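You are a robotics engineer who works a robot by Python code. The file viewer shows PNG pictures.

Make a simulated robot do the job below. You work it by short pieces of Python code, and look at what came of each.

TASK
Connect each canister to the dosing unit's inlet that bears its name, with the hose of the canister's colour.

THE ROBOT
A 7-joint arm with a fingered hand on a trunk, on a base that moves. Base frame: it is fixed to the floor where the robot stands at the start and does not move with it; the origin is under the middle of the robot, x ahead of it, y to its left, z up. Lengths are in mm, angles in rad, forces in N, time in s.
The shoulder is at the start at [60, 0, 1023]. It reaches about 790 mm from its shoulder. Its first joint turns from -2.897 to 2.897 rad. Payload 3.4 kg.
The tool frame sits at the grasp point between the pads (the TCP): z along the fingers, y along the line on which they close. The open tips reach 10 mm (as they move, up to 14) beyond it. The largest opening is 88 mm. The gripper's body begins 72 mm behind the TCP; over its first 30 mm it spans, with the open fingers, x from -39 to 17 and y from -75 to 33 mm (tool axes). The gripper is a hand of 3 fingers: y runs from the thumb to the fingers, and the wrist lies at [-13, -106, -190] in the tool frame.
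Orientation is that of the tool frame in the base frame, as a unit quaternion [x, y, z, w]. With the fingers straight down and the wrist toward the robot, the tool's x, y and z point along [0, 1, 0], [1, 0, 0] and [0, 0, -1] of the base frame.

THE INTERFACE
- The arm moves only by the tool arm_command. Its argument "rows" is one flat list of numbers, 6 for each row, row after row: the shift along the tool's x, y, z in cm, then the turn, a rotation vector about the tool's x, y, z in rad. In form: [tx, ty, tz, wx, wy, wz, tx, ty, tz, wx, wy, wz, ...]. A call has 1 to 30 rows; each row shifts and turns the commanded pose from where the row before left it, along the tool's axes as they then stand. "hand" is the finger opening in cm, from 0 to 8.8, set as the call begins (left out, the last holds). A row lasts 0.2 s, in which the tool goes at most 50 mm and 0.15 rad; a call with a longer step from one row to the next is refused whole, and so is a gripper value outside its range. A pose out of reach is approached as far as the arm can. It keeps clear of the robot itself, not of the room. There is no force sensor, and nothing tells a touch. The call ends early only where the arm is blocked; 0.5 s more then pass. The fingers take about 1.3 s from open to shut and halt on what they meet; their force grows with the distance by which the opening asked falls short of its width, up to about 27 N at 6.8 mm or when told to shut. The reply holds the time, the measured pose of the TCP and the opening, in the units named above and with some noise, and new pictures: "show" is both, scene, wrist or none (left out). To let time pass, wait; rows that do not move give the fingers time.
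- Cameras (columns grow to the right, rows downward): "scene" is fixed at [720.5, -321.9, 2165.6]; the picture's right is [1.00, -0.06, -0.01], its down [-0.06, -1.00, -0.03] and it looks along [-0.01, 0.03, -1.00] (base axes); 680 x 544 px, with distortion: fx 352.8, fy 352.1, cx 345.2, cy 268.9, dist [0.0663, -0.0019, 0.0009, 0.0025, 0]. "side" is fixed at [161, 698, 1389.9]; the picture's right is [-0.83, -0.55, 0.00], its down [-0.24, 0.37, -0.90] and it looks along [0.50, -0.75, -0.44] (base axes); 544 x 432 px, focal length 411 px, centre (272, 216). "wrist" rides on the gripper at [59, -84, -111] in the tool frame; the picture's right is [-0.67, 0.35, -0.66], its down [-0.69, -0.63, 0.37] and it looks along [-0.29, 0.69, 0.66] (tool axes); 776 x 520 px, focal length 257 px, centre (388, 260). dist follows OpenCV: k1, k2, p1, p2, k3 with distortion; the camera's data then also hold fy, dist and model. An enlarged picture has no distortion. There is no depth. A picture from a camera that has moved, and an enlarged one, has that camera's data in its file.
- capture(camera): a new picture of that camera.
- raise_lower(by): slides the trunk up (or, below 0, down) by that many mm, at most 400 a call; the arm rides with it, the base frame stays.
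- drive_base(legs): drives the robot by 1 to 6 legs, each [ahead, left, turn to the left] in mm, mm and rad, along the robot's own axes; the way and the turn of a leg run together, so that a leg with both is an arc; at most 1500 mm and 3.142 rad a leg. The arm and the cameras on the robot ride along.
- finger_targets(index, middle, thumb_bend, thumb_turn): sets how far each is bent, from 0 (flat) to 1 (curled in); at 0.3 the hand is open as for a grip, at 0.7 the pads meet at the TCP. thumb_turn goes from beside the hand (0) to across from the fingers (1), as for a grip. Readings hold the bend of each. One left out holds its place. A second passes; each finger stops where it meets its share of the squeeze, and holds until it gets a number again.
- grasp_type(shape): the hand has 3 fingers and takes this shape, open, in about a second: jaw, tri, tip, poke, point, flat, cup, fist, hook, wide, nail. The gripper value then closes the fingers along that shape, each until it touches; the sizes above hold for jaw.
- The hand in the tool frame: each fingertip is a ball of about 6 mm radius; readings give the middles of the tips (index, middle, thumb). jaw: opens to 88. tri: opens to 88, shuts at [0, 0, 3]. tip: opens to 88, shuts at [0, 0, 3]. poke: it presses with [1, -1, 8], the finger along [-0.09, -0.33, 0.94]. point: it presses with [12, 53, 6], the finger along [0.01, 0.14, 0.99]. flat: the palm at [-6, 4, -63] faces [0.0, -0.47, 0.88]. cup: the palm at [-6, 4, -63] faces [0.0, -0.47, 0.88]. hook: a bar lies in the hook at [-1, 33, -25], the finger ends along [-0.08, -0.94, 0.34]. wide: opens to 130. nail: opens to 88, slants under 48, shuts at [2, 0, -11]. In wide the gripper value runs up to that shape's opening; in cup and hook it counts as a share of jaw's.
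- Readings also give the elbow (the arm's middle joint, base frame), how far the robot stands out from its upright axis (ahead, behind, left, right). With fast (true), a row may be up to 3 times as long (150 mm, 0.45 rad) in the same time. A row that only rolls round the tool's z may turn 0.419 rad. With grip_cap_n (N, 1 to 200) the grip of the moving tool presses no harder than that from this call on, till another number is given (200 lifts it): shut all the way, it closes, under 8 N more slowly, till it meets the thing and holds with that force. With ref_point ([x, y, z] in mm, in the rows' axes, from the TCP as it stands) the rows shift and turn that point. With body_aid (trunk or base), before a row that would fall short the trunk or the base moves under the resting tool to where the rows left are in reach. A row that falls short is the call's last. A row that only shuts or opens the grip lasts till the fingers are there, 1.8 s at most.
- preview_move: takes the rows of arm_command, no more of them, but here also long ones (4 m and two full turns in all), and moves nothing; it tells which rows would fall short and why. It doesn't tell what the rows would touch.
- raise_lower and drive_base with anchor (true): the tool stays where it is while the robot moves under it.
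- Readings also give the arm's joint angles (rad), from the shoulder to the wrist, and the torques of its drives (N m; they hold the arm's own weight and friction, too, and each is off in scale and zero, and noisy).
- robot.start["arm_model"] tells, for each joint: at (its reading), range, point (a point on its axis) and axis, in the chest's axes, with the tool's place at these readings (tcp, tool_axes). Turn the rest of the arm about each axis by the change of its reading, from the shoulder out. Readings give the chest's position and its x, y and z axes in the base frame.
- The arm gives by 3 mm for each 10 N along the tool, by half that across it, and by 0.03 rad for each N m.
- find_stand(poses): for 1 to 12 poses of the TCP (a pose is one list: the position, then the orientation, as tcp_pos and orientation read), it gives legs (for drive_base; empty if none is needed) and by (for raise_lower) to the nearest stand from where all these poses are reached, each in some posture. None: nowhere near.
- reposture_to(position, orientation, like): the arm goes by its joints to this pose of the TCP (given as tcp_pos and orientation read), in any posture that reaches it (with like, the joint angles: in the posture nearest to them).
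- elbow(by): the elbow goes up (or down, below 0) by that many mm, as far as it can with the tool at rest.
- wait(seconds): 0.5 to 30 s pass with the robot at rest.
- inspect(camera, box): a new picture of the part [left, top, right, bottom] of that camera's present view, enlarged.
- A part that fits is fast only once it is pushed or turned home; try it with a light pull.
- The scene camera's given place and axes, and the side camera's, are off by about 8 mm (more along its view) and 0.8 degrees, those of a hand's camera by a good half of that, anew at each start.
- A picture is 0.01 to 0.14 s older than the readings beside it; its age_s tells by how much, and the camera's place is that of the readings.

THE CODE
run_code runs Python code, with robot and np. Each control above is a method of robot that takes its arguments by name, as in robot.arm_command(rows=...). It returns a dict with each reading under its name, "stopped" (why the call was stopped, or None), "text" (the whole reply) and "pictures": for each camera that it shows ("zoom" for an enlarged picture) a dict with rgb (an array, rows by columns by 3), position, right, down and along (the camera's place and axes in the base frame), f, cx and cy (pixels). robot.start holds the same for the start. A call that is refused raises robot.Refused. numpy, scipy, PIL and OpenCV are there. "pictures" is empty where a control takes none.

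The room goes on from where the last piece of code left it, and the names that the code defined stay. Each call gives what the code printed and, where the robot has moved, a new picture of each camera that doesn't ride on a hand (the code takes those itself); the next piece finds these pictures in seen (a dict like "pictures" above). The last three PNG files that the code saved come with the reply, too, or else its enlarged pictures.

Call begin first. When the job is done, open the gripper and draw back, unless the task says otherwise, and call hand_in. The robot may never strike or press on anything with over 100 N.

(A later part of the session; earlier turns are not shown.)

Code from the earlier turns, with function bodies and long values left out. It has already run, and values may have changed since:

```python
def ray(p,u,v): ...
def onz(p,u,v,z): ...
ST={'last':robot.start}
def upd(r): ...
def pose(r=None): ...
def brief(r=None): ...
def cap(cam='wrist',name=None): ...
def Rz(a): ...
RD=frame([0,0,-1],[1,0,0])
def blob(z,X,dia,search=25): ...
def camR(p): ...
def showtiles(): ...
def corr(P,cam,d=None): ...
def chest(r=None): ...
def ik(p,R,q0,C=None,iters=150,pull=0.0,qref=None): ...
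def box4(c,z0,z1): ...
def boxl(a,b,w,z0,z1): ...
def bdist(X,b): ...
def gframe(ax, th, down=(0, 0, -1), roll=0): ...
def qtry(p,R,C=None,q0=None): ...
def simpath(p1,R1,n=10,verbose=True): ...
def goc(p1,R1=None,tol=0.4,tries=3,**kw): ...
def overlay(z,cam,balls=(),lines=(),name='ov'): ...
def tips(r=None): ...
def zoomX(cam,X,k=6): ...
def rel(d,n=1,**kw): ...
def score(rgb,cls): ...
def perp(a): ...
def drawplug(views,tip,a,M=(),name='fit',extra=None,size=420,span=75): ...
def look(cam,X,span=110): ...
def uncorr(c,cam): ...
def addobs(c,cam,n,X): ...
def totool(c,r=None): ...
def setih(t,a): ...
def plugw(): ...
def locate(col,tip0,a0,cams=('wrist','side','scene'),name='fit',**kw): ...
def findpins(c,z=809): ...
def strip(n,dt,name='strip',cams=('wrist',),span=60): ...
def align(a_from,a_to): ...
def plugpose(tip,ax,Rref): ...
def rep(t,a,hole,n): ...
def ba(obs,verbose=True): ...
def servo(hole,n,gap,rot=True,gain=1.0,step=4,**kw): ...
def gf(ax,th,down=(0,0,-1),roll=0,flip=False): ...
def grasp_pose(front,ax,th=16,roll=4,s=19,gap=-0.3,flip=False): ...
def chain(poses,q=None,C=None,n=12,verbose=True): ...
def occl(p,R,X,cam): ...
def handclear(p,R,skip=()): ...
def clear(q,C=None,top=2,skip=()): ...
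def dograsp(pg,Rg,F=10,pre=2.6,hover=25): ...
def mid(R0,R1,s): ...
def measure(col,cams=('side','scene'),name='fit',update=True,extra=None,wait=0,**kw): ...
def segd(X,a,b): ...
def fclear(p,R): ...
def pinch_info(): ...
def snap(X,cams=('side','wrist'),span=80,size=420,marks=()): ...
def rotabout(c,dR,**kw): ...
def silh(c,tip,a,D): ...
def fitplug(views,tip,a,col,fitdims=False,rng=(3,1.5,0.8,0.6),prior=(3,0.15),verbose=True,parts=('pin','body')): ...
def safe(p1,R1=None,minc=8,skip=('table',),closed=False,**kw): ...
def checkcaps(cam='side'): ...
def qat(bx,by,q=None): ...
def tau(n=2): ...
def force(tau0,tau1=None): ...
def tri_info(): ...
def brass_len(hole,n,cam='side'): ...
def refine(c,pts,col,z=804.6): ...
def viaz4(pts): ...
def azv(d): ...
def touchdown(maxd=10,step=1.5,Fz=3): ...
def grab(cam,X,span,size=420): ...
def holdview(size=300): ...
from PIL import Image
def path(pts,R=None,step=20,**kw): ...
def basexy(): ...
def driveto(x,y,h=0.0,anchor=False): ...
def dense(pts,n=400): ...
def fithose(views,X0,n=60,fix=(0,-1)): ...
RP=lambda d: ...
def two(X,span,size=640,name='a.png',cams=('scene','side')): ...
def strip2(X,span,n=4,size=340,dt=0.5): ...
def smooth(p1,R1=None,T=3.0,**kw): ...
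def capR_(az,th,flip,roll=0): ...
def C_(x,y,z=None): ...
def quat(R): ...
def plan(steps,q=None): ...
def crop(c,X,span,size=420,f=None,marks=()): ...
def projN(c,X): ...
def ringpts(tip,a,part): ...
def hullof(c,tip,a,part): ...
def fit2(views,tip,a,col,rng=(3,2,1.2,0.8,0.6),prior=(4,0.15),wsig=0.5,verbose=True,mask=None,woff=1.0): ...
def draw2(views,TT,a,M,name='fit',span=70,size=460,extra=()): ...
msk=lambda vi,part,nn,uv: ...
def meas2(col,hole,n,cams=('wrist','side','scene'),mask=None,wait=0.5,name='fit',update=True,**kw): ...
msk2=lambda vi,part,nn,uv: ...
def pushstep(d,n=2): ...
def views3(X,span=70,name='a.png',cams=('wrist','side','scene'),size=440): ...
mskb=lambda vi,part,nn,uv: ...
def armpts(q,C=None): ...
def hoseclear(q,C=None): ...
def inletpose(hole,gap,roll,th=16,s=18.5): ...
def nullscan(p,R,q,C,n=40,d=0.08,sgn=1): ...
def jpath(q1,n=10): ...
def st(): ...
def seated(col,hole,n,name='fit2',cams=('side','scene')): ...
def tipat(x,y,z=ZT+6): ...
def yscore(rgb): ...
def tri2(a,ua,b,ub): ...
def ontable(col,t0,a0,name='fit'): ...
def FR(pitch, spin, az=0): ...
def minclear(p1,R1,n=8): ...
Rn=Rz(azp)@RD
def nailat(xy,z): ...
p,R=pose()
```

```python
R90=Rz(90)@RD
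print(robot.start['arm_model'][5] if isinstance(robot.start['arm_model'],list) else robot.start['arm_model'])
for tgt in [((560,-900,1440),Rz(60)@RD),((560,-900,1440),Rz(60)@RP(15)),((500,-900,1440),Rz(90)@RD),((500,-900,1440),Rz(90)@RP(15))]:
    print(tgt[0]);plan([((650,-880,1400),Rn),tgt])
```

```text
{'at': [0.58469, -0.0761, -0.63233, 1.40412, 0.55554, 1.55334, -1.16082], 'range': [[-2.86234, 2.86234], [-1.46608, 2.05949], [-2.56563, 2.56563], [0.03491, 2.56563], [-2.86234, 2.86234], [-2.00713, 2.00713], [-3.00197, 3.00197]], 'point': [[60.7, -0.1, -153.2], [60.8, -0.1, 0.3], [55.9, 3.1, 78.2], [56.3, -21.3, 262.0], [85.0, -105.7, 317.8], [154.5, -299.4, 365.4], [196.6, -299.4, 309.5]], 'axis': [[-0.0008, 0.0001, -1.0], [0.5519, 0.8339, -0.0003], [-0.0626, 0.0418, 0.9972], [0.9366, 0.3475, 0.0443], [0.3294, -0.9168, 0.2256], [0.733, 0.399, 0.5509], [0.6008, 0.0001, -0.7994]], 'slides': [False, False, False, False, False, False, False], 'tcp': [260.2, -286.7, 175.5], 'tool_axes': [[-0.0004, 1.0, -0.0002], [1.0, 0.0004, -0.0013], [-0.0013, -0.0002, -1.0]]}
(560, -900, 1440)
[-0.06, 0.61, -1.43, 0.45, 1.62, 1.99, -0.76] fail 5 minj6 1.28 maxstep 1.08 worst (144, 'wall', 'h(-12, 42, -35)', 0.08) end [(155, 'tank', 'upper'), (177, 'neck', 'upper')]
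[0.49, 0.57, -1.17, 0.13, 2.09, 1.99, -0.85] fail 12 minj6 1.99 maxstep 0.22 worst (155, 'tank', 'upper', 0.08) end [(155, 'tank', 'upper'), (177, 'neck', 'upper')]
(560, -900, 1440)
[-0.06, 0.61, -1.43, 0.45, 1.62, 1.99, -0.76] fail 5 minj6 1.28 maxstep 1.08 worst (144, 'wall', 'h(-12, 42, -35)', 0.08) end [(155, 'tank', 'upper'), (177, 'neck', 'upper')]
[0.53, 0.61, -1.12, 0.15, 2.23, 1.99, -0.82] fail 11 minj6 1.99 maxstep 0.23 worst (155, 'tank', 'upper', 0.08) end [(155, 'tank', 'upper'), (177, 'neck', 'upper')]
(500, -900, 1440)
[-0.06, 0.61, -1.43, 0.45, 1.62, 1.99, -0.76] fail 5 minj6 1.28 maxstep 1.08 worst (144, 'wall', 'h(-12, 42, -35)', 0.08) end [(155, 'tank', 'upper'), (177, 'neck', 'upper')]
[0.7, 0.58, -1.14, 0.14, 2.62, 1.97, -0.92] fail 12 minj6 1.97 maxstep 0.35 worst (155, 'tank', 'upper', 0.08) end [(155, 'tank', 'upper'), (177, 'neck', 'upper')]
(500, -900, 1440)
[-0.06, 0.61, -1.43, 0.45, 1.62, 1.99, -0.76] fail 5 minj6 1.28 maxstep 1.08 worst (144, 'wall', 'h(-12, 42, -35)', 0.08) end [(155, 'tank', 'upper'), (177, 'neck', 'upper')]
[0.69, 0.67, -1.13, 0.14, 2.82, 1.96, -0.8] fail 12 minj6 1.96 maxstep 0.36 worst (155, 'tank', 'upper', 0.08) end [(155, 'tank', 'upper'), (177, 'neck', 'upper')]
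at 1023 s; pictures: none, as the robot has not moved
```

```python
q0=np.array(ST['last']['joint angles'])
for az,pit in [(33.6,30),(33.6,45),(33.6,60),(60,45),(90,45)]:
    print(az,pit)
    plan([((660,-880,1320),Rz(33.6)@RP(min(pit,25))),((560,-900,1440),Rz(az)@RP(pit))])
```

```text
33.6 30
[0.45, 0.1, 0.03, 1.33, 0.95, 1.15, -1.15] fail 0 minj6 1.15 maxstep 0.04 worst (144, 'wall', 'h(-12, 42, -35)', 0.08) end [(155, 'tank', 'upper'), (177, 'neck', 'upper')]
[0.57, -0.04, -0.09, 1.13, 1.06, 1.49, -1.0] fail 0 minj6 1.18 maxstep 0.03 worst (155, 'tank', 'upper', 0.08) end [(155, 'tank', 'upper'), (177, 'neck', 'upper')]
33.6 45
[0.45, 0.1, 0.03, 1.33, 0.95, 1.15, -1.15] fail 0 minj6 1.15 maxstep 0.04 worst (144, 'wall', 'h(-12, 42, -35)', 0.08) end [(155, 'tank', 'upper'), (177, 'neck', 'upper')]
[0.58, -0.18, -0.13, 1.45, 1.33, 1.35, -1.24] fail 0 minj6 1.17 maxstep 0.04 worst (155, 'tank', 'upper', 0.08) end [(155, 'tank', 'upper'), (177, 'neck', 'upper')]
33.6 60
[0.45, 0.1, 0.03, 1.33, 0.95, 1.15, -1.15] fail 0 minj6 1.15 maxstep 0.04 worst (144, 'wall', 'h(-12, 42, -35)', 0.08) end [(155, 'tank', 'upper'), (177, 'neck', 'upper')]
[0.56, -0.25, -0.16, 1.71, 1.63, 1.3, -1.49] fail 0 minj6 1.16 maxstep 0.07 worst (155, 'tank', 'upper', 0.08) end [(155, 'tank', 'upper'), (177, 'neck', 'upper')]
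60 45
[0.45, 0.1, 0.03, 1.33, 0.95, 1.15, -1.15] fail 0 minj6 1.15 maxstep 0.04 worst (144, 'wall', 'h(-12, 42, -35)', 0.08) end [(155, 'tank', 'upper'), (177, 'neck', 'upper')]
[0.7, 0.22, -0.03, 1.0, 1.52, 1.81, -1.24] fail 0 minj6 1.21 maxstep 0.06 worst (155, 'tank', 'upper', 0.08) end [(155, 'tank', 'upper'), (177, 'neck', 'upper')]
90 45
[0.45, 0.1, 0.03, 1.33, 0.95, 1.15, -1.15] fail 0 minj6 1.15 maxstep 0.04 worst (144, 'wall', 'h(-12, 42, -35)', 0.08) end [(155, 'tank', 'upper'), (177, 'neck', 'upper')]
[0.71, 0.88, 1.34, 0.16, 0.55, 1.99, -0.87] fail 4 minj6 1.26 maxstep 0.58 worst (155, 'tank', 'upper', 0.08) end [(155, 'tank', 'upper'), (169, 'neck', 'upper')]
at 1023 s; pictures: none, as the robot has not moved
```

```python
Rc=Rz(33.6)@RP(32)
smooth((660,-880,1320),Rz(33.6)@RP(20),T=3.0)
smooth((560,-900,1445),Rc,T=4.0)
upd(robot.wait(seconds=1.0))
print(ST['last']['fingertips'])
p,R=pose()
Image.fromarray(np.hstack([grab('wrist',p+[0,0,-10],120,420),grab('scene',p+[0,0,-300],520,420),grab('side',p+[0,0,-250],650,420)])).save('a.png')
C=C_(60,-300,chest()[0][2])
q=np.array(ST['last']['joint angles'])
q=chain([((485,-400,1330),Rz(55)@RP(18)),((480,-415,1210),R90),((480,-135,1068),R90)],q,C)
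```

```text
t 1028.4 p [ 660.1 -880.8 1319.4] w 0.1 stop None q [0.42, 0.15, 0.03, 1.22, 0.83, 1.21, -1.05] elb [255.5, -871.4, 1365.5]
t 1033.1 p [ 560.2 -900.9 1447.3] w 0.1 stop None q [0.56, -0.03, -0.1, 1.11, 1.09, 1.48, -1.0] elb [207.3, -856.4, 1375.0]
[[3.9, 4.9, -9.8], [-7.4, -2.4, -49.6], [2.2, -9.7, -10.5]]
[0.6, 0.17, -0.13, 1.15, 1.01, 1.8, -1.42] fail 0 minj6 1.51 maxstep 0.04 worst (277, 'yel', 'upper', 0.08) end [(277, 'yel', 'upper'), (294, 'capY', 'upper')]
[0.49, 0.36, -0.07, 1.15, 0.61, 1.94, -1.99] fail 0 minj6 1.83 maxstep 0.05 worst (221, 'tall', 'h(0, -32, -15)', 1.0) end [(221, 'tall', 'h(0, -32, -15)'), (233, 'card', 'h(-10, 32, -15)')]
[0.05, 0.19, 0.23, 1.85, 0.68, 1.1, -1.71] fail 0 minj6 1.10 maxstep 0.12 worst (35, 'yelH', 'h(-10, 32, -15)', 1.0) end [(35, 'yelH', 'h(-10, 32, -15)'), (48, 'capY', 'h(10, 32, -15)')]
at 1035 s; pictures: scene, side, a.png
```

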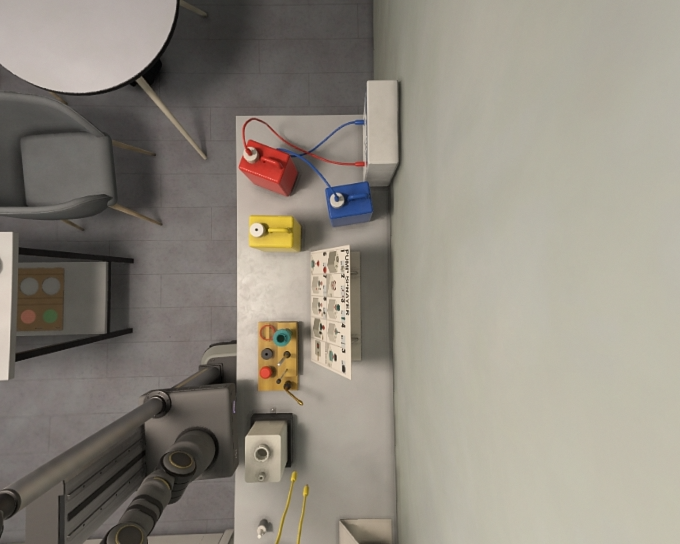

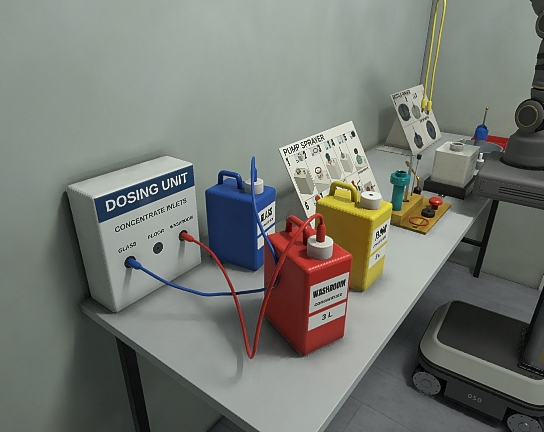

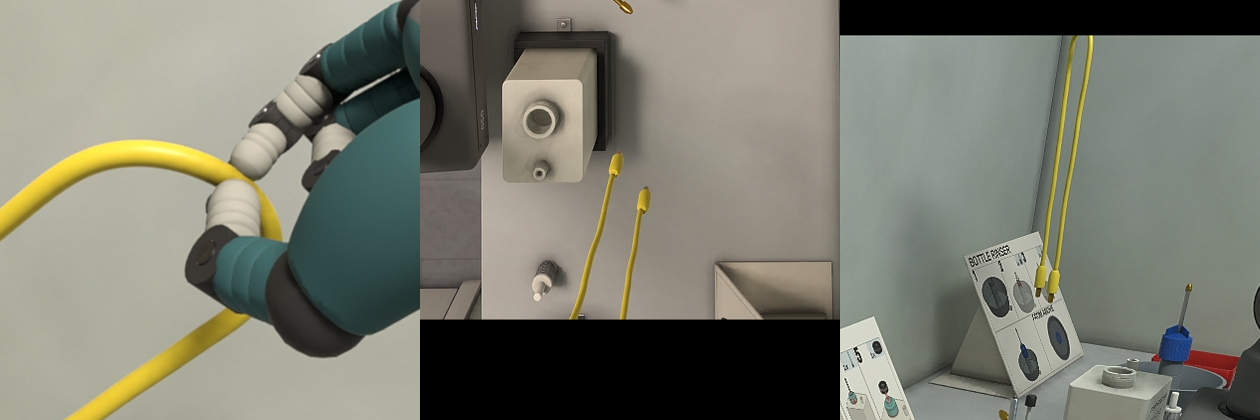

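```python
driveto(60,-300)
upd(robot.wait(seconds=2.0))
print(ST['last']['fingertips'])
p,R=pose()
Image.fromarray(np.hstack([grab('wrist',p+[0,0,-10],120,420),grab('scene',p+[0,0,-300],520,420),grab('side',p+[0,0,-250],650,420)])).save('a.png')
```

```text
[-66.17489733742774, 541.8009624967281, -0.003] -> [  60.7 -303.1    0. ] None
t 1040.5 p [ 496.3 -362.7 1445.9] w 0.1 stop None q [0.56, -0.04, -0.1, 1.13, 1.09, 1.47, -1.01] elb [139.2, -318.3, 1377.4]
[[3.9, 4.9, -9.8], [-7.4, -2.4, -49.6], [2.2, -9.7, -10.5]]
at 1043 s; pictures: scene, side, a.png
```

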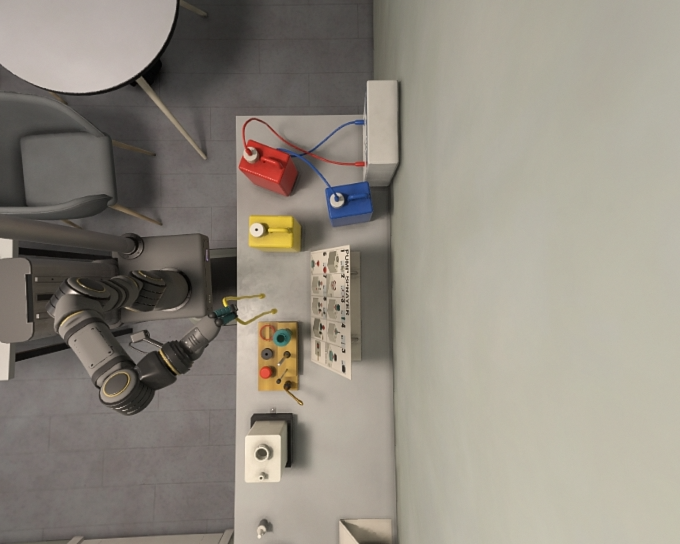

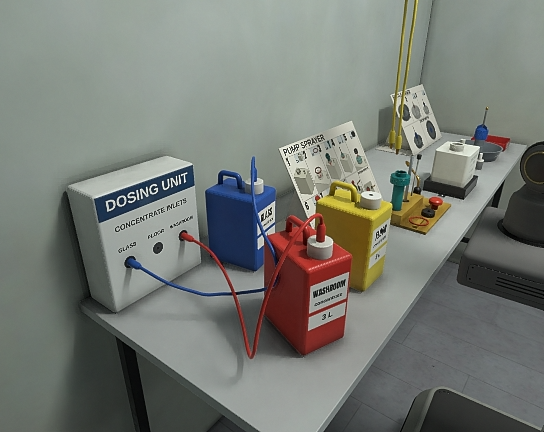

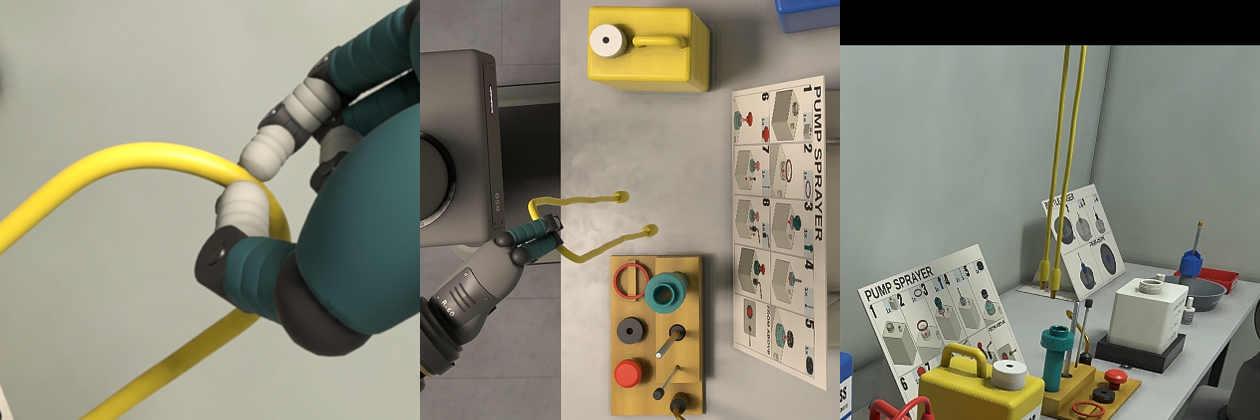

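```python
q=plan([((490,-385,1330),Rz(55)@RP(18)),((485,-405,1225),R90)])
smooth((490,-385,1330),Rz(55)@RP(18),T=3.6)
smooth((485,-400,1228),R90,T=4.0)
upd(robot.wait(seconds=2.0))
print(ST['last']['fingertips'],pose())
p,R=pose()
Image.fromarray(np.hstack([grab('wrist',p+[0,0,-10],120,420),grab('scene',p+[0,0,-400],300,420),grab('side',p+[0,0,-250],650,420)])).save('a.png')
```

```text
[0.56, 0.13, -0.1, 1.19, 1.0, 1.75, -1.39] fail 0 minj6 1.50 maxstep 0.03 worst (279, 'yel', 'upper', 0.08) end [(279, 'yel', 'upper'), (296, 'capY', 'upper')]
[0.47, 0.36, -0.04, 1.1, 0.62, 1.96, -1.92] fail 0 minj6 1.78 maxstep 0.05 worst (237, 'tall', 'h(0, -32, -15)', 1.0) end [(237, 'tall', 'h(0, -32, -15)'), (239, 'card', 'h(-10, 32, -15)')]
t 1049.7 p [ 490.4 -385.7 1330.6] w 0.0 stop None q [0.56, 0.14, -0.11, 1.18, 1.0, 1.75, -1.39] elb [178.5, -342.6, 1365.5]
t 1054.1 p [ 486.9 -400.6 1227.5] w 0.0 stop None q [0.47, 0.36, -0.04, 1.09, 0.63, 1.96, -1.91] elb [231.6, -363.1, 1345.6]
[[3.9, 4.9, -9.8], [-7.4, -2.4, -49.6], [2.2, -9.7, -10.5]] (array([ 486.9, -400.6, 1227.6]), array([[-1.,  0.,  0.],
       [ 0.,  1.,  0.],
       [ 0.,  0., -1.]]))
at 1057 s; pictures: scene, side, a.png
```

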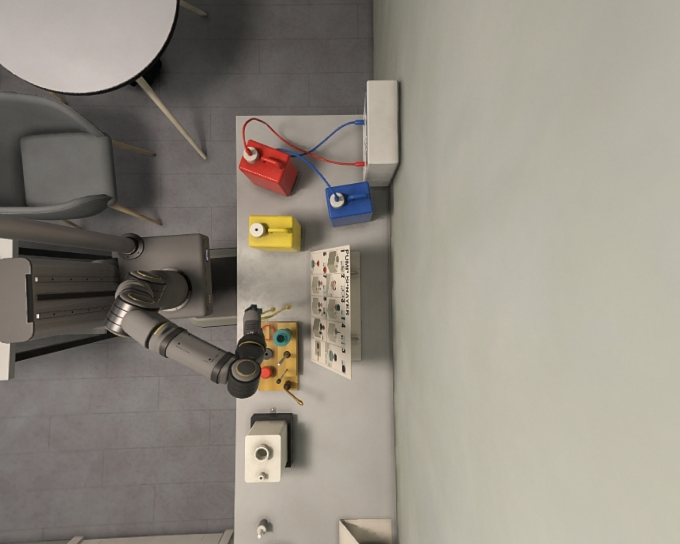

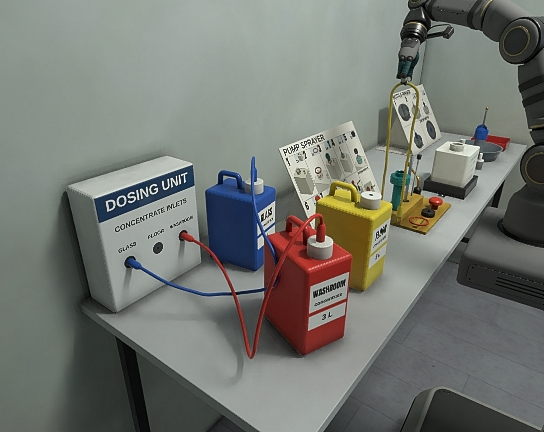

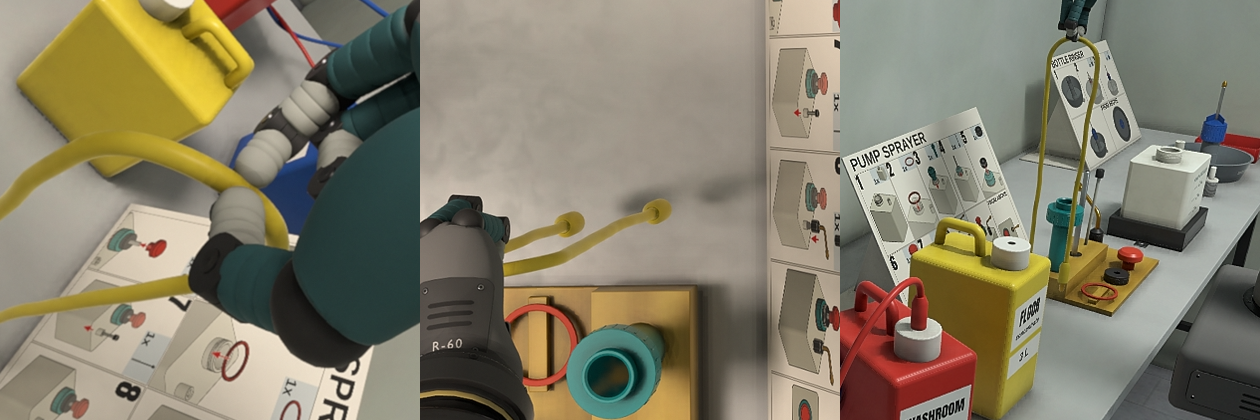

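```python
S=look('scene',np.array([480,-400,830.]),span=220)
Image.fromarray(S['rgb']).save('a.png');print(S['rgb'].shape)
Wp=corr(cap('wrist'),'wrist');Image.fromarray(Wp['rgb']).save('b.png')
```

```text
(545, 680, 3)
at 1060 s; pictures: a.png, b.png
```

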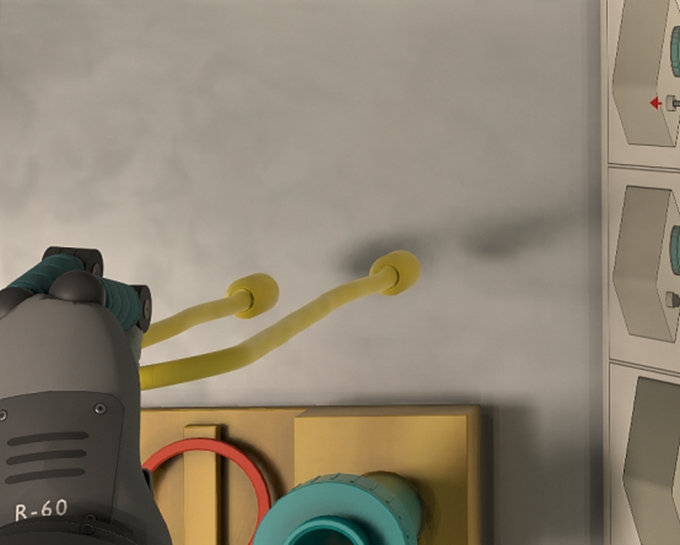

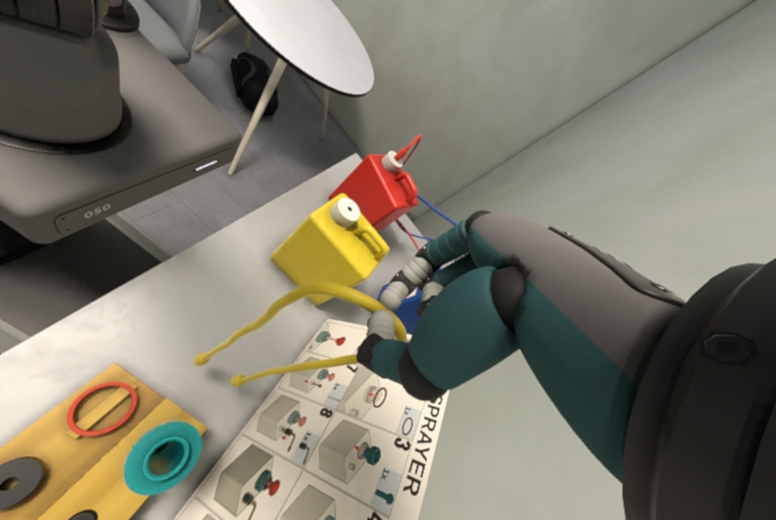

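```python
for uv in [(240,299),(383,277)]: print(onz(S,*uv,880))
for uv in [(480,405),(300,405)]: print(onz(S,*uv,850))
print(onz(S,160,408,815),onz(S,608,300,810))
def tr(Pa,ua,Pb,ub):
    o1,d1=ray(Pa,*ua);o2,d2=ray(Pb,*ub);A=np.c_[d1,-d2];s=np.linalg.lstsq(A,o2-o1,rcond=None)[0];a,b=o1+d1*s[0],o2+d2*s[1];return (a+b)/2,np.linalg.norm(a-b)
print(tr(S,(254,295),Wp,(201,359)),tr(S,(395,273),Wp,(238,381)))
```

```text
[ 448.2 -403.8  880. ]
[ 504.6 -399.2  880. ]
[ 534.7 -454.8  850. ]
[ 462.8 -449.7  850. ]
[ 398.1 -450.4  815. ] [ 584.2 -419.8  810. ]
(array([ 452.5, -403.4,  873.1]), np.float64(0.7341635844977548)) (array([ 510.5, -399.7,  879.7]), np.float64(4.165919697144534))
at 1060 s; pictures: none, as the robot has not moved
```

```python
smooth((485,-417,1202),R90,T=2.4)
upd(robot.wait(seconds=2.5))
p0,R0=pose();print(p0)
prof=[(6,1199),(16,1195),(31,1189),(51,1181),(74,1170),(98,1158),(122,1145),(146,1132),(170,1118),(194,1104),(216,1091),(238,1080),(254,1074),(264,1072)]
rows=[];pa=p0.copy();Ra=R0
for d,z in prof:
    pb=np.array([485,p0[1]+d,z]);rows+=list(Ra.T@(pb-pa)/10)+[0,0,0];pa=pb
pv=robot.preview_move(rows=[float(x) for x in rows]);print(pv['text'][:300])
r=upd(robot.arm_command(rows=[float(x) for x in rows]));brief()
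upd(robot.wait(seconds=0.5))
p,R=pose()
Image.fromarray(np.hstack([grab('wrist',np.array([480,-330,830]),400,600),grab('scene',np.array([480,-300,850]),400,600)])).save('a.png')
```

```text
t 1062.9 p [ 482.7 -415.3 1200.7] w 0.0 stop None q [0.49, 0.36, -0.05, 1.18, 0.6, 1.91, -2.0] elb [231.7, -365.5, 1346.9]
[ 482.8 -415.4 1200.8]
every row is in reach
fingertips at the last pose, as now bent (base frame): [[483.0, -147.0, 1083.0], [493.0, -154.0, 1122.0], [484.0, -162.0, 1084.0]]
t 1068.7 p [ 485.5 -151.5 1072.3] w 0.0 stop None q [0.07, 0.2, 0.22, 1.81, 0.66, 1.13, -1.72] elb [206.6, -304.8, 1360.7]
at 1069 s; pictures: scene, side, a.png
```

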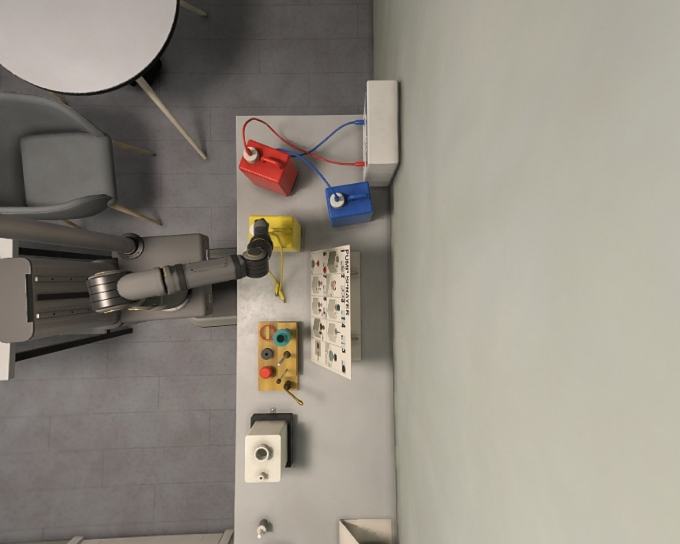

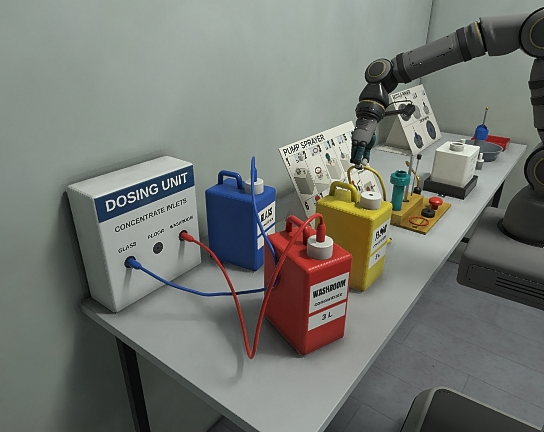

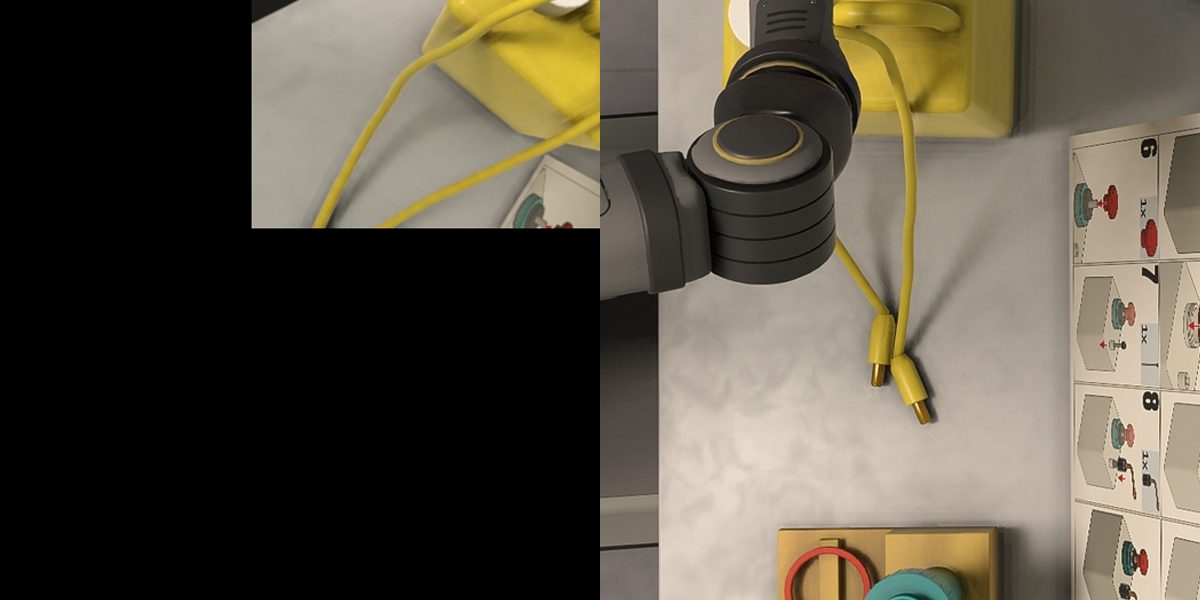

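```python
smooth((480,-128,1068),R90,T=1.6)
upd(robot.wait(seconds=0.5))
Image.fromarray(np.hstack([grab('side',np.array([480,-200,950]),400,600),grab('scene',np.array([480,-270,850]),400,600)])).save('a.png')
Image.fromarray(cap('wrist')['rgb']).save('b.png')
```

```text
t 1071.1 p [ 479.1 -127.8 1068.8] w 0.0 stop None q [0.04, 0.19, 0.25, 1.83, 0.67, 1.08, -1.68] elb [203.0, -300.8, 1364.5]
at 1072 s; pictures: scene, side, a.png, b.png
```

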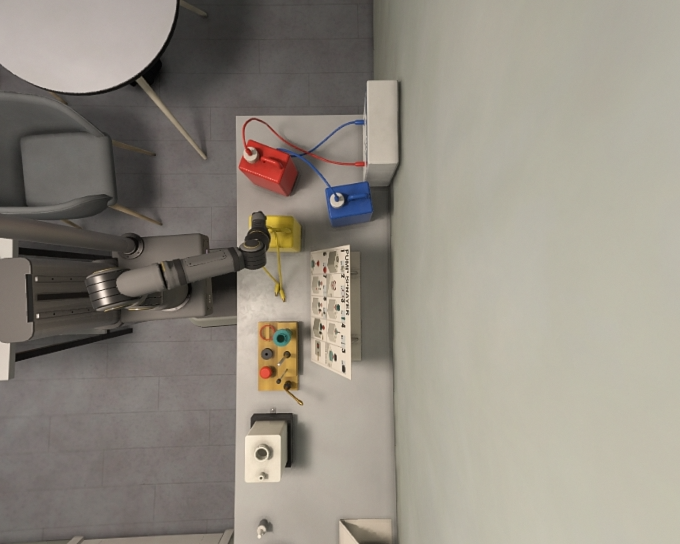

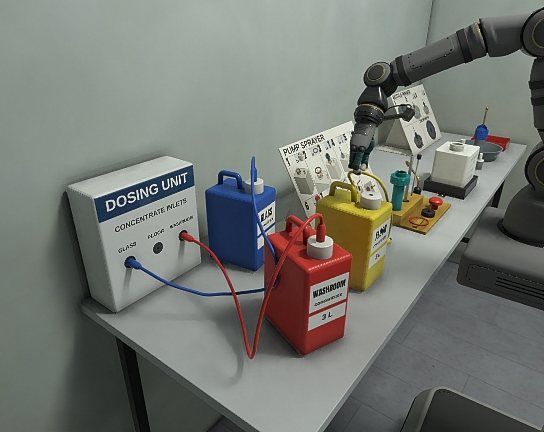

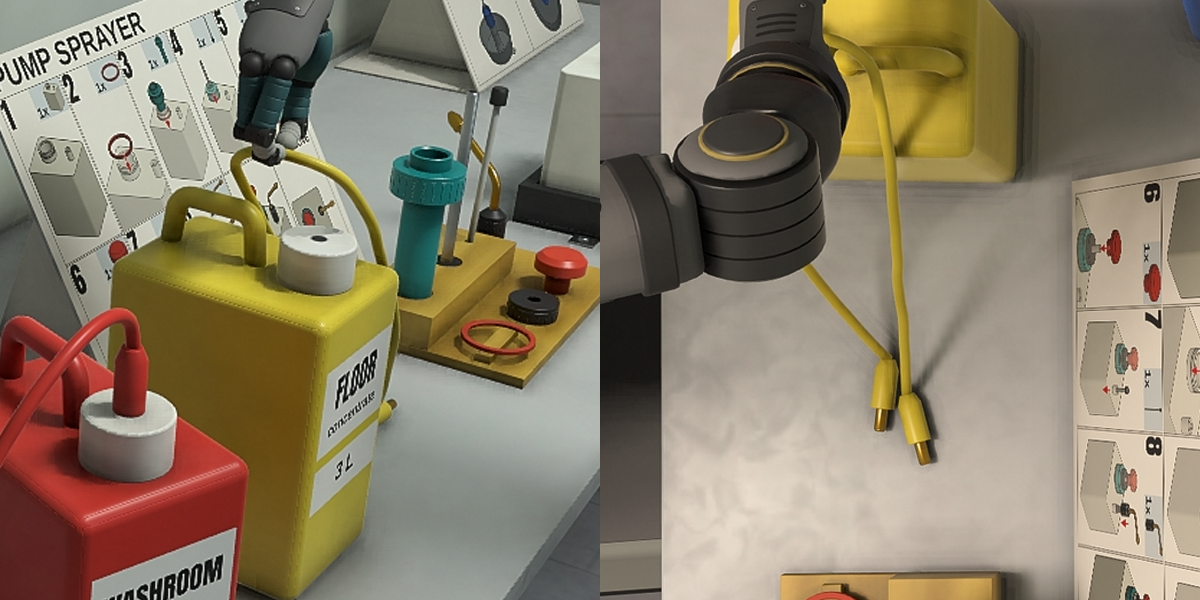

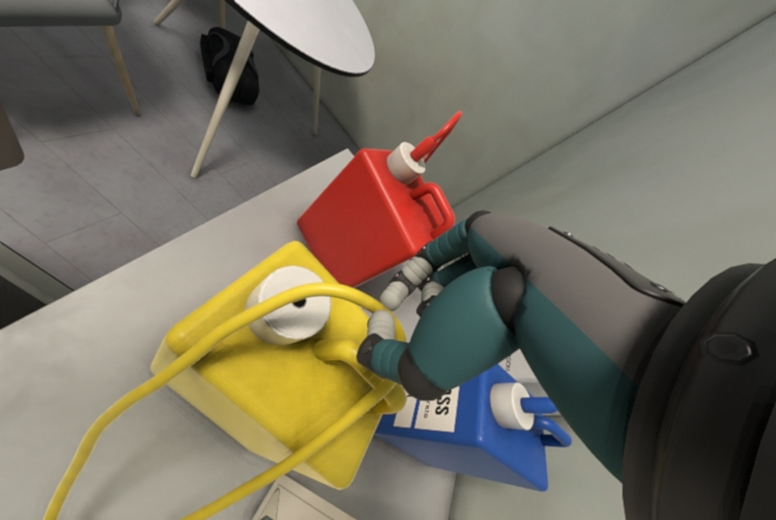

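```python
plan([((508,-132,1070),Rz(100)@RD)])
smooth((508,-132,1070),Rz(100)@RD,T=2.0)
upd(robot.wait(seconds=0.5))
Image.fromarray(np.hstack([grab('side',np.array([480,-200,950]),400,600),grab('scene',np.array([480,-270,850]),400,600)])).save('a.png')
Image.fromarray(cap('wrist')['rgb']).save('b.png')
```

```text
[0.04, 0.36, 0.25, 1.61, 0.6, 1.23, -1.77] fail 0 minj6 1.09 maxstep 0.02 worst (34, 'yelH', 'h(0, -32, -15)', 0.08) end [(37, 'yelH', 'h(0, -32, -15)'), (54, 'capY', 'h(10, 32, -15)')]
t 1073.7 p [ 508.3 -130.9 1069.7] w 0.0 stop None q [0.04, 0.36, 0.25, 1.61, 0.6, 1.23, -1.77] elb [247.1, -300.7, 1347.8]
at 1074 s; pictures: scene, side, a.png, b.png
```

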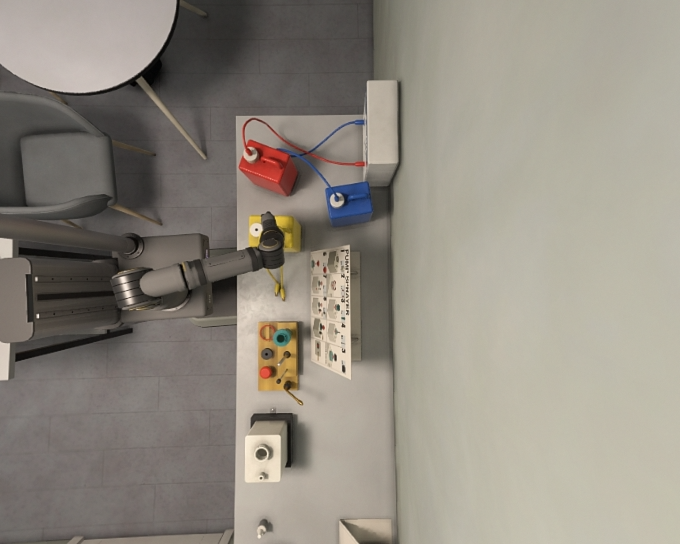

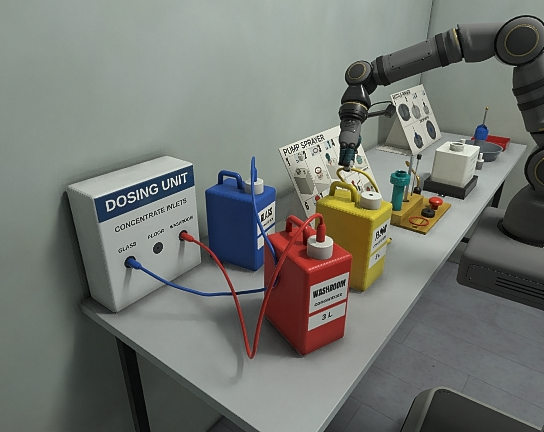

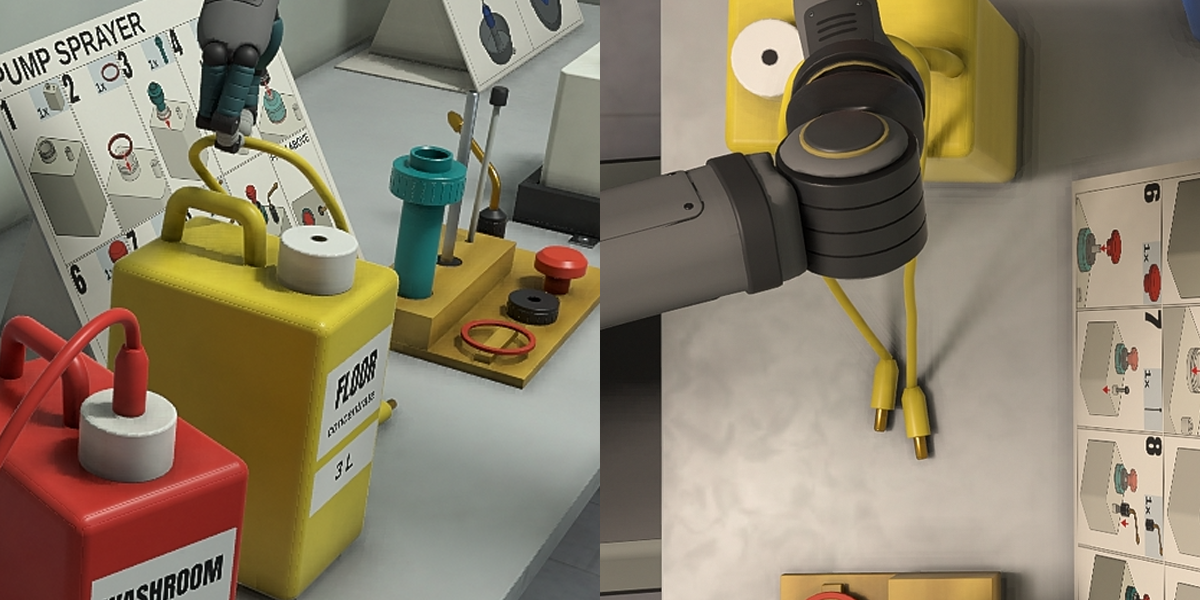

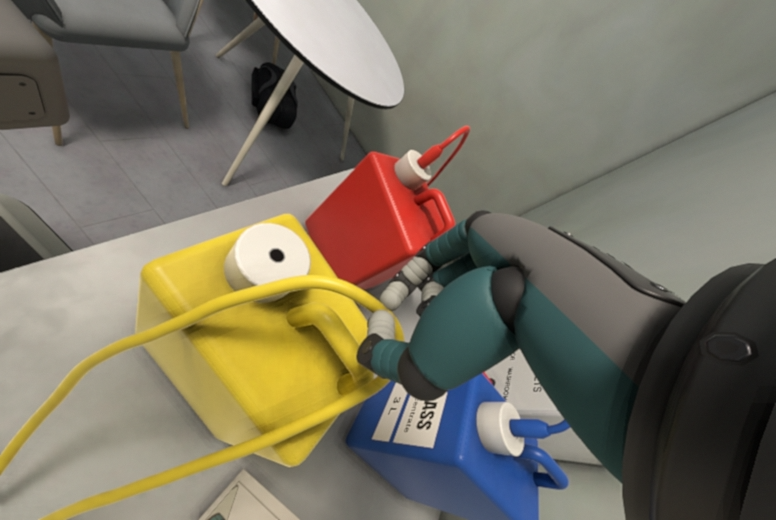

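```python
smooth((508,-124,1057),Rz(100)@RD,T=1.4)
r=upd(robot.arm_command(rows=[0.0]*6*4,hand=2.6));print(r['fingertips'])
rel([0,0,50],n=4)
upd(robot.wait(seconds=1.0))
Image.fromarray(np.hstack([grab('side',np.array([480,-200,950]),400,600),grab('scene',np.array([480,-270,850]),400,600)])).save('a.png')
Image.fromarray(cap('wrist')['rgb']).save('b.png')
```

```text
t 1075.8 p [ 507.3 -125.4 1056.3] w 0.0 stop None q [0.03, 0.38, 0.26, 1.62, 0.6, 1.19, -1.78] elb [252.6, -301.1, 1345.5]
[[0.9, 18.7, -10.9], [-7.3, -3.0, -38.7], [1.2, -20.0, -11.7]]
at 1080 s; pictures: scene, side, a.png, b.png
```

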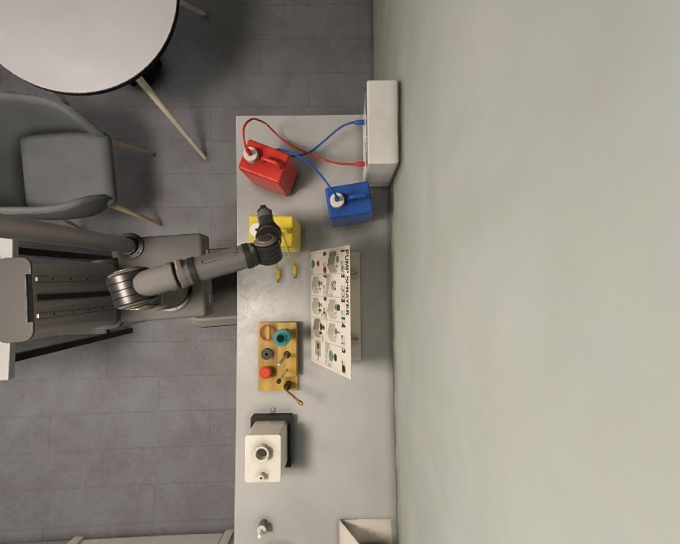

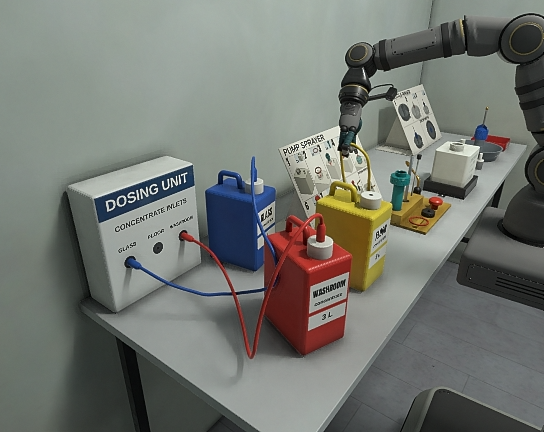

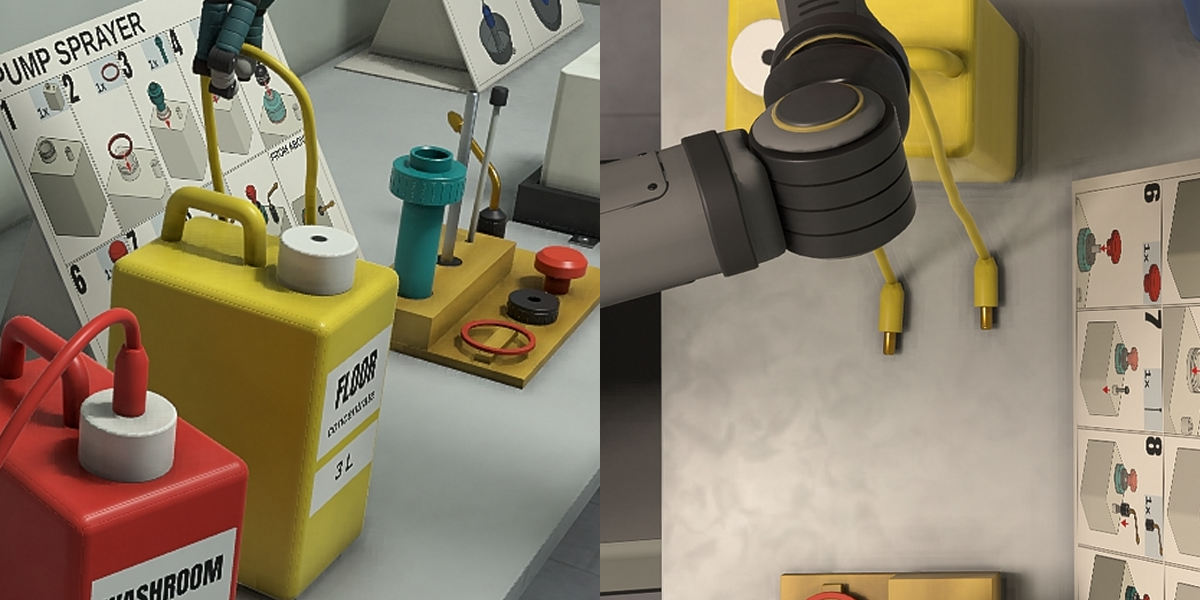

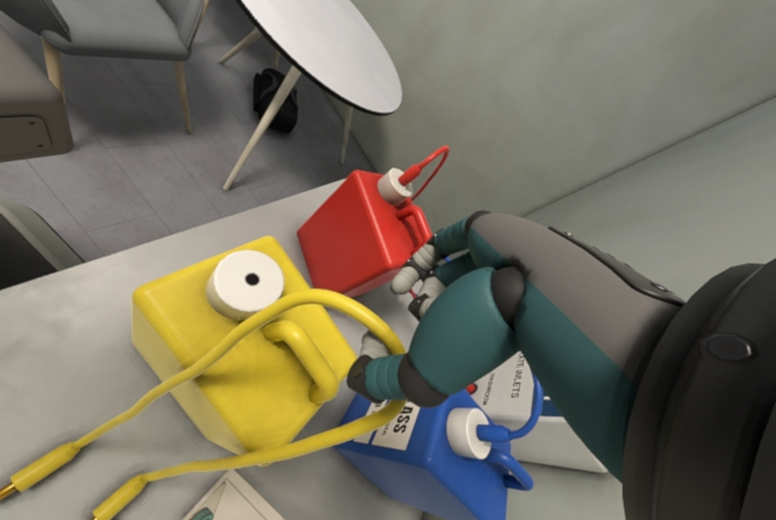

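```python
for w in [4.0,5.5,7.0,8.4]:
    r=upd(robot.arm_command(rows=[0.0]*6*2,hand=w));print(r['fingertips'])
upd(robot.wait(seconds=1.0))
Image.fromarray(np.hstack([grab('side',np.array([480,-200,1000]),400,600),grab('scene',np.array([480,-270,850]),400,600)])).save('a.png')
Image.fromarray(cap('wrist')['rgb']).save('b.png')
```

```text
[[0.8, 25.9, -10.4], [-7.3, -3.0, -38.7], [1.2, -25.6, -12.2]]
[[-1.2, 34.2, -7.0], [-7.3, -3.0, -38.7], [0.0, -33.9, -8.0]]
[[0.3, 41.2, 3.0], [-7.3, -3.0, -38.7], [-0.1, -42.1, 1.8]]
[[-0.1, 47.6, 2.4], [-7.3, -3.0, -38.7], [-0.4, -48.4, 2.2]]
at 1085 s; pictures: scene, side, a.png, b.png
```

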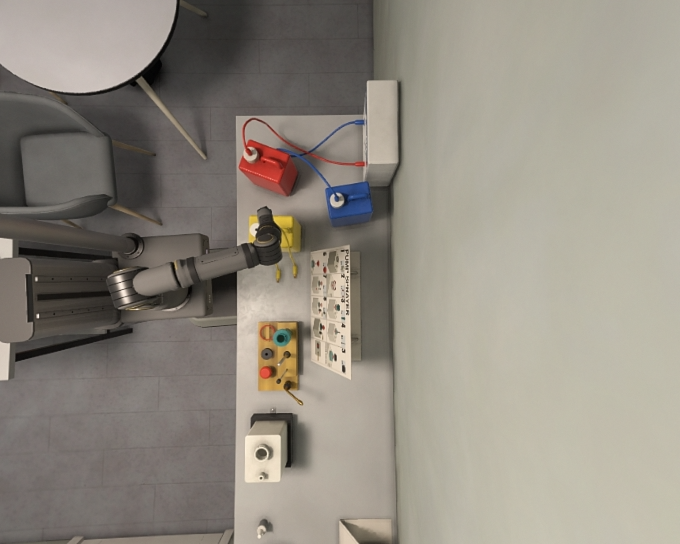

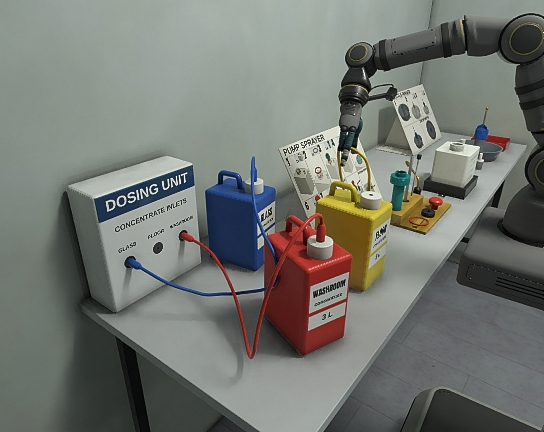

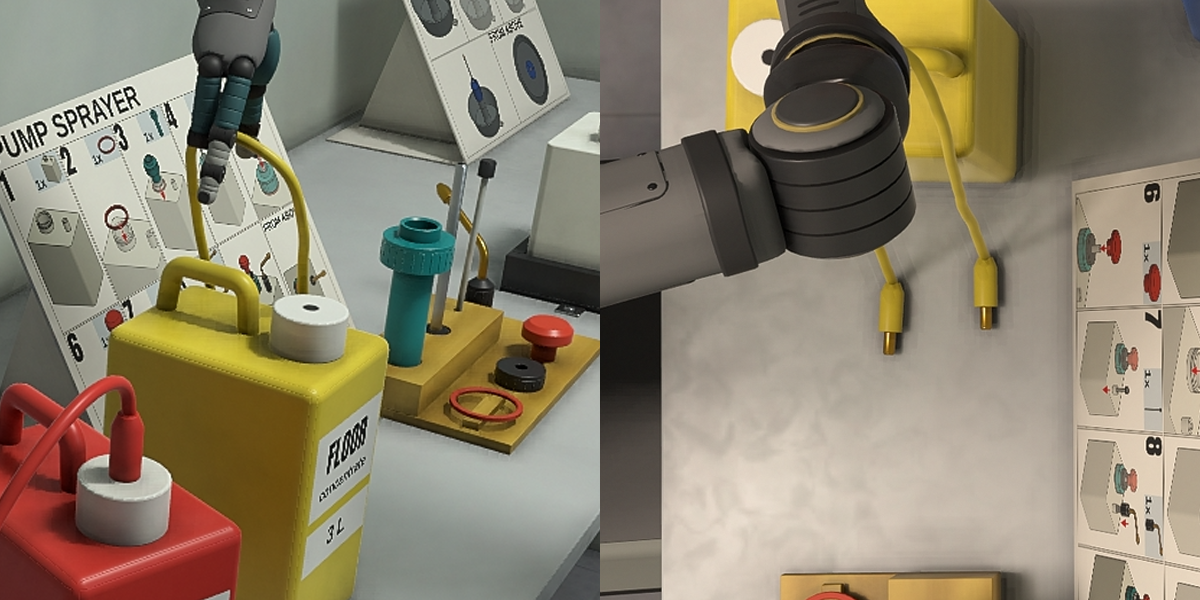

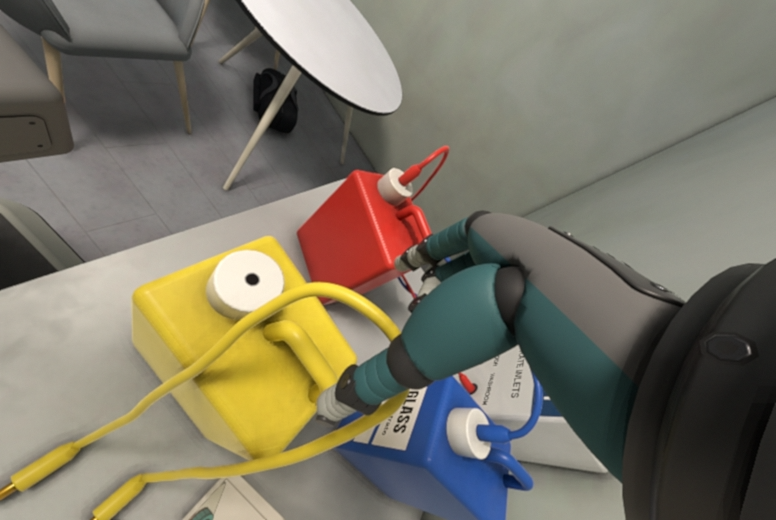

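```python
p,R=pose()
plan([(p+[0,0,75],R)])
rel([0,0,75],n=7)
upd(robot.wait(seconds=1.5))
Image.fromarray(np.hstack([grab('side',np.array([480,-200,1000]),400,600),grab('scene',np.array([480,-270,850]),400,600)])).save('a.png')
Image.fromarray(cap('wrist')['rgb']).save('b.png')
```

```text
[0.02, 0.32, 0.26, 1.3, 0.56, 1.51, -1.55] fail 0 minj6 1.33 maxstep 0.02 worst (75, 'yelH', 'h(0, -32, -15)', 0.08) end [(145, 'yelH', 'h(0, -32, -15)'), (164, 'capY', 'h(10, 32, -15)')]
at 1088 s; pictures: scene, side, a.png, b.png
```

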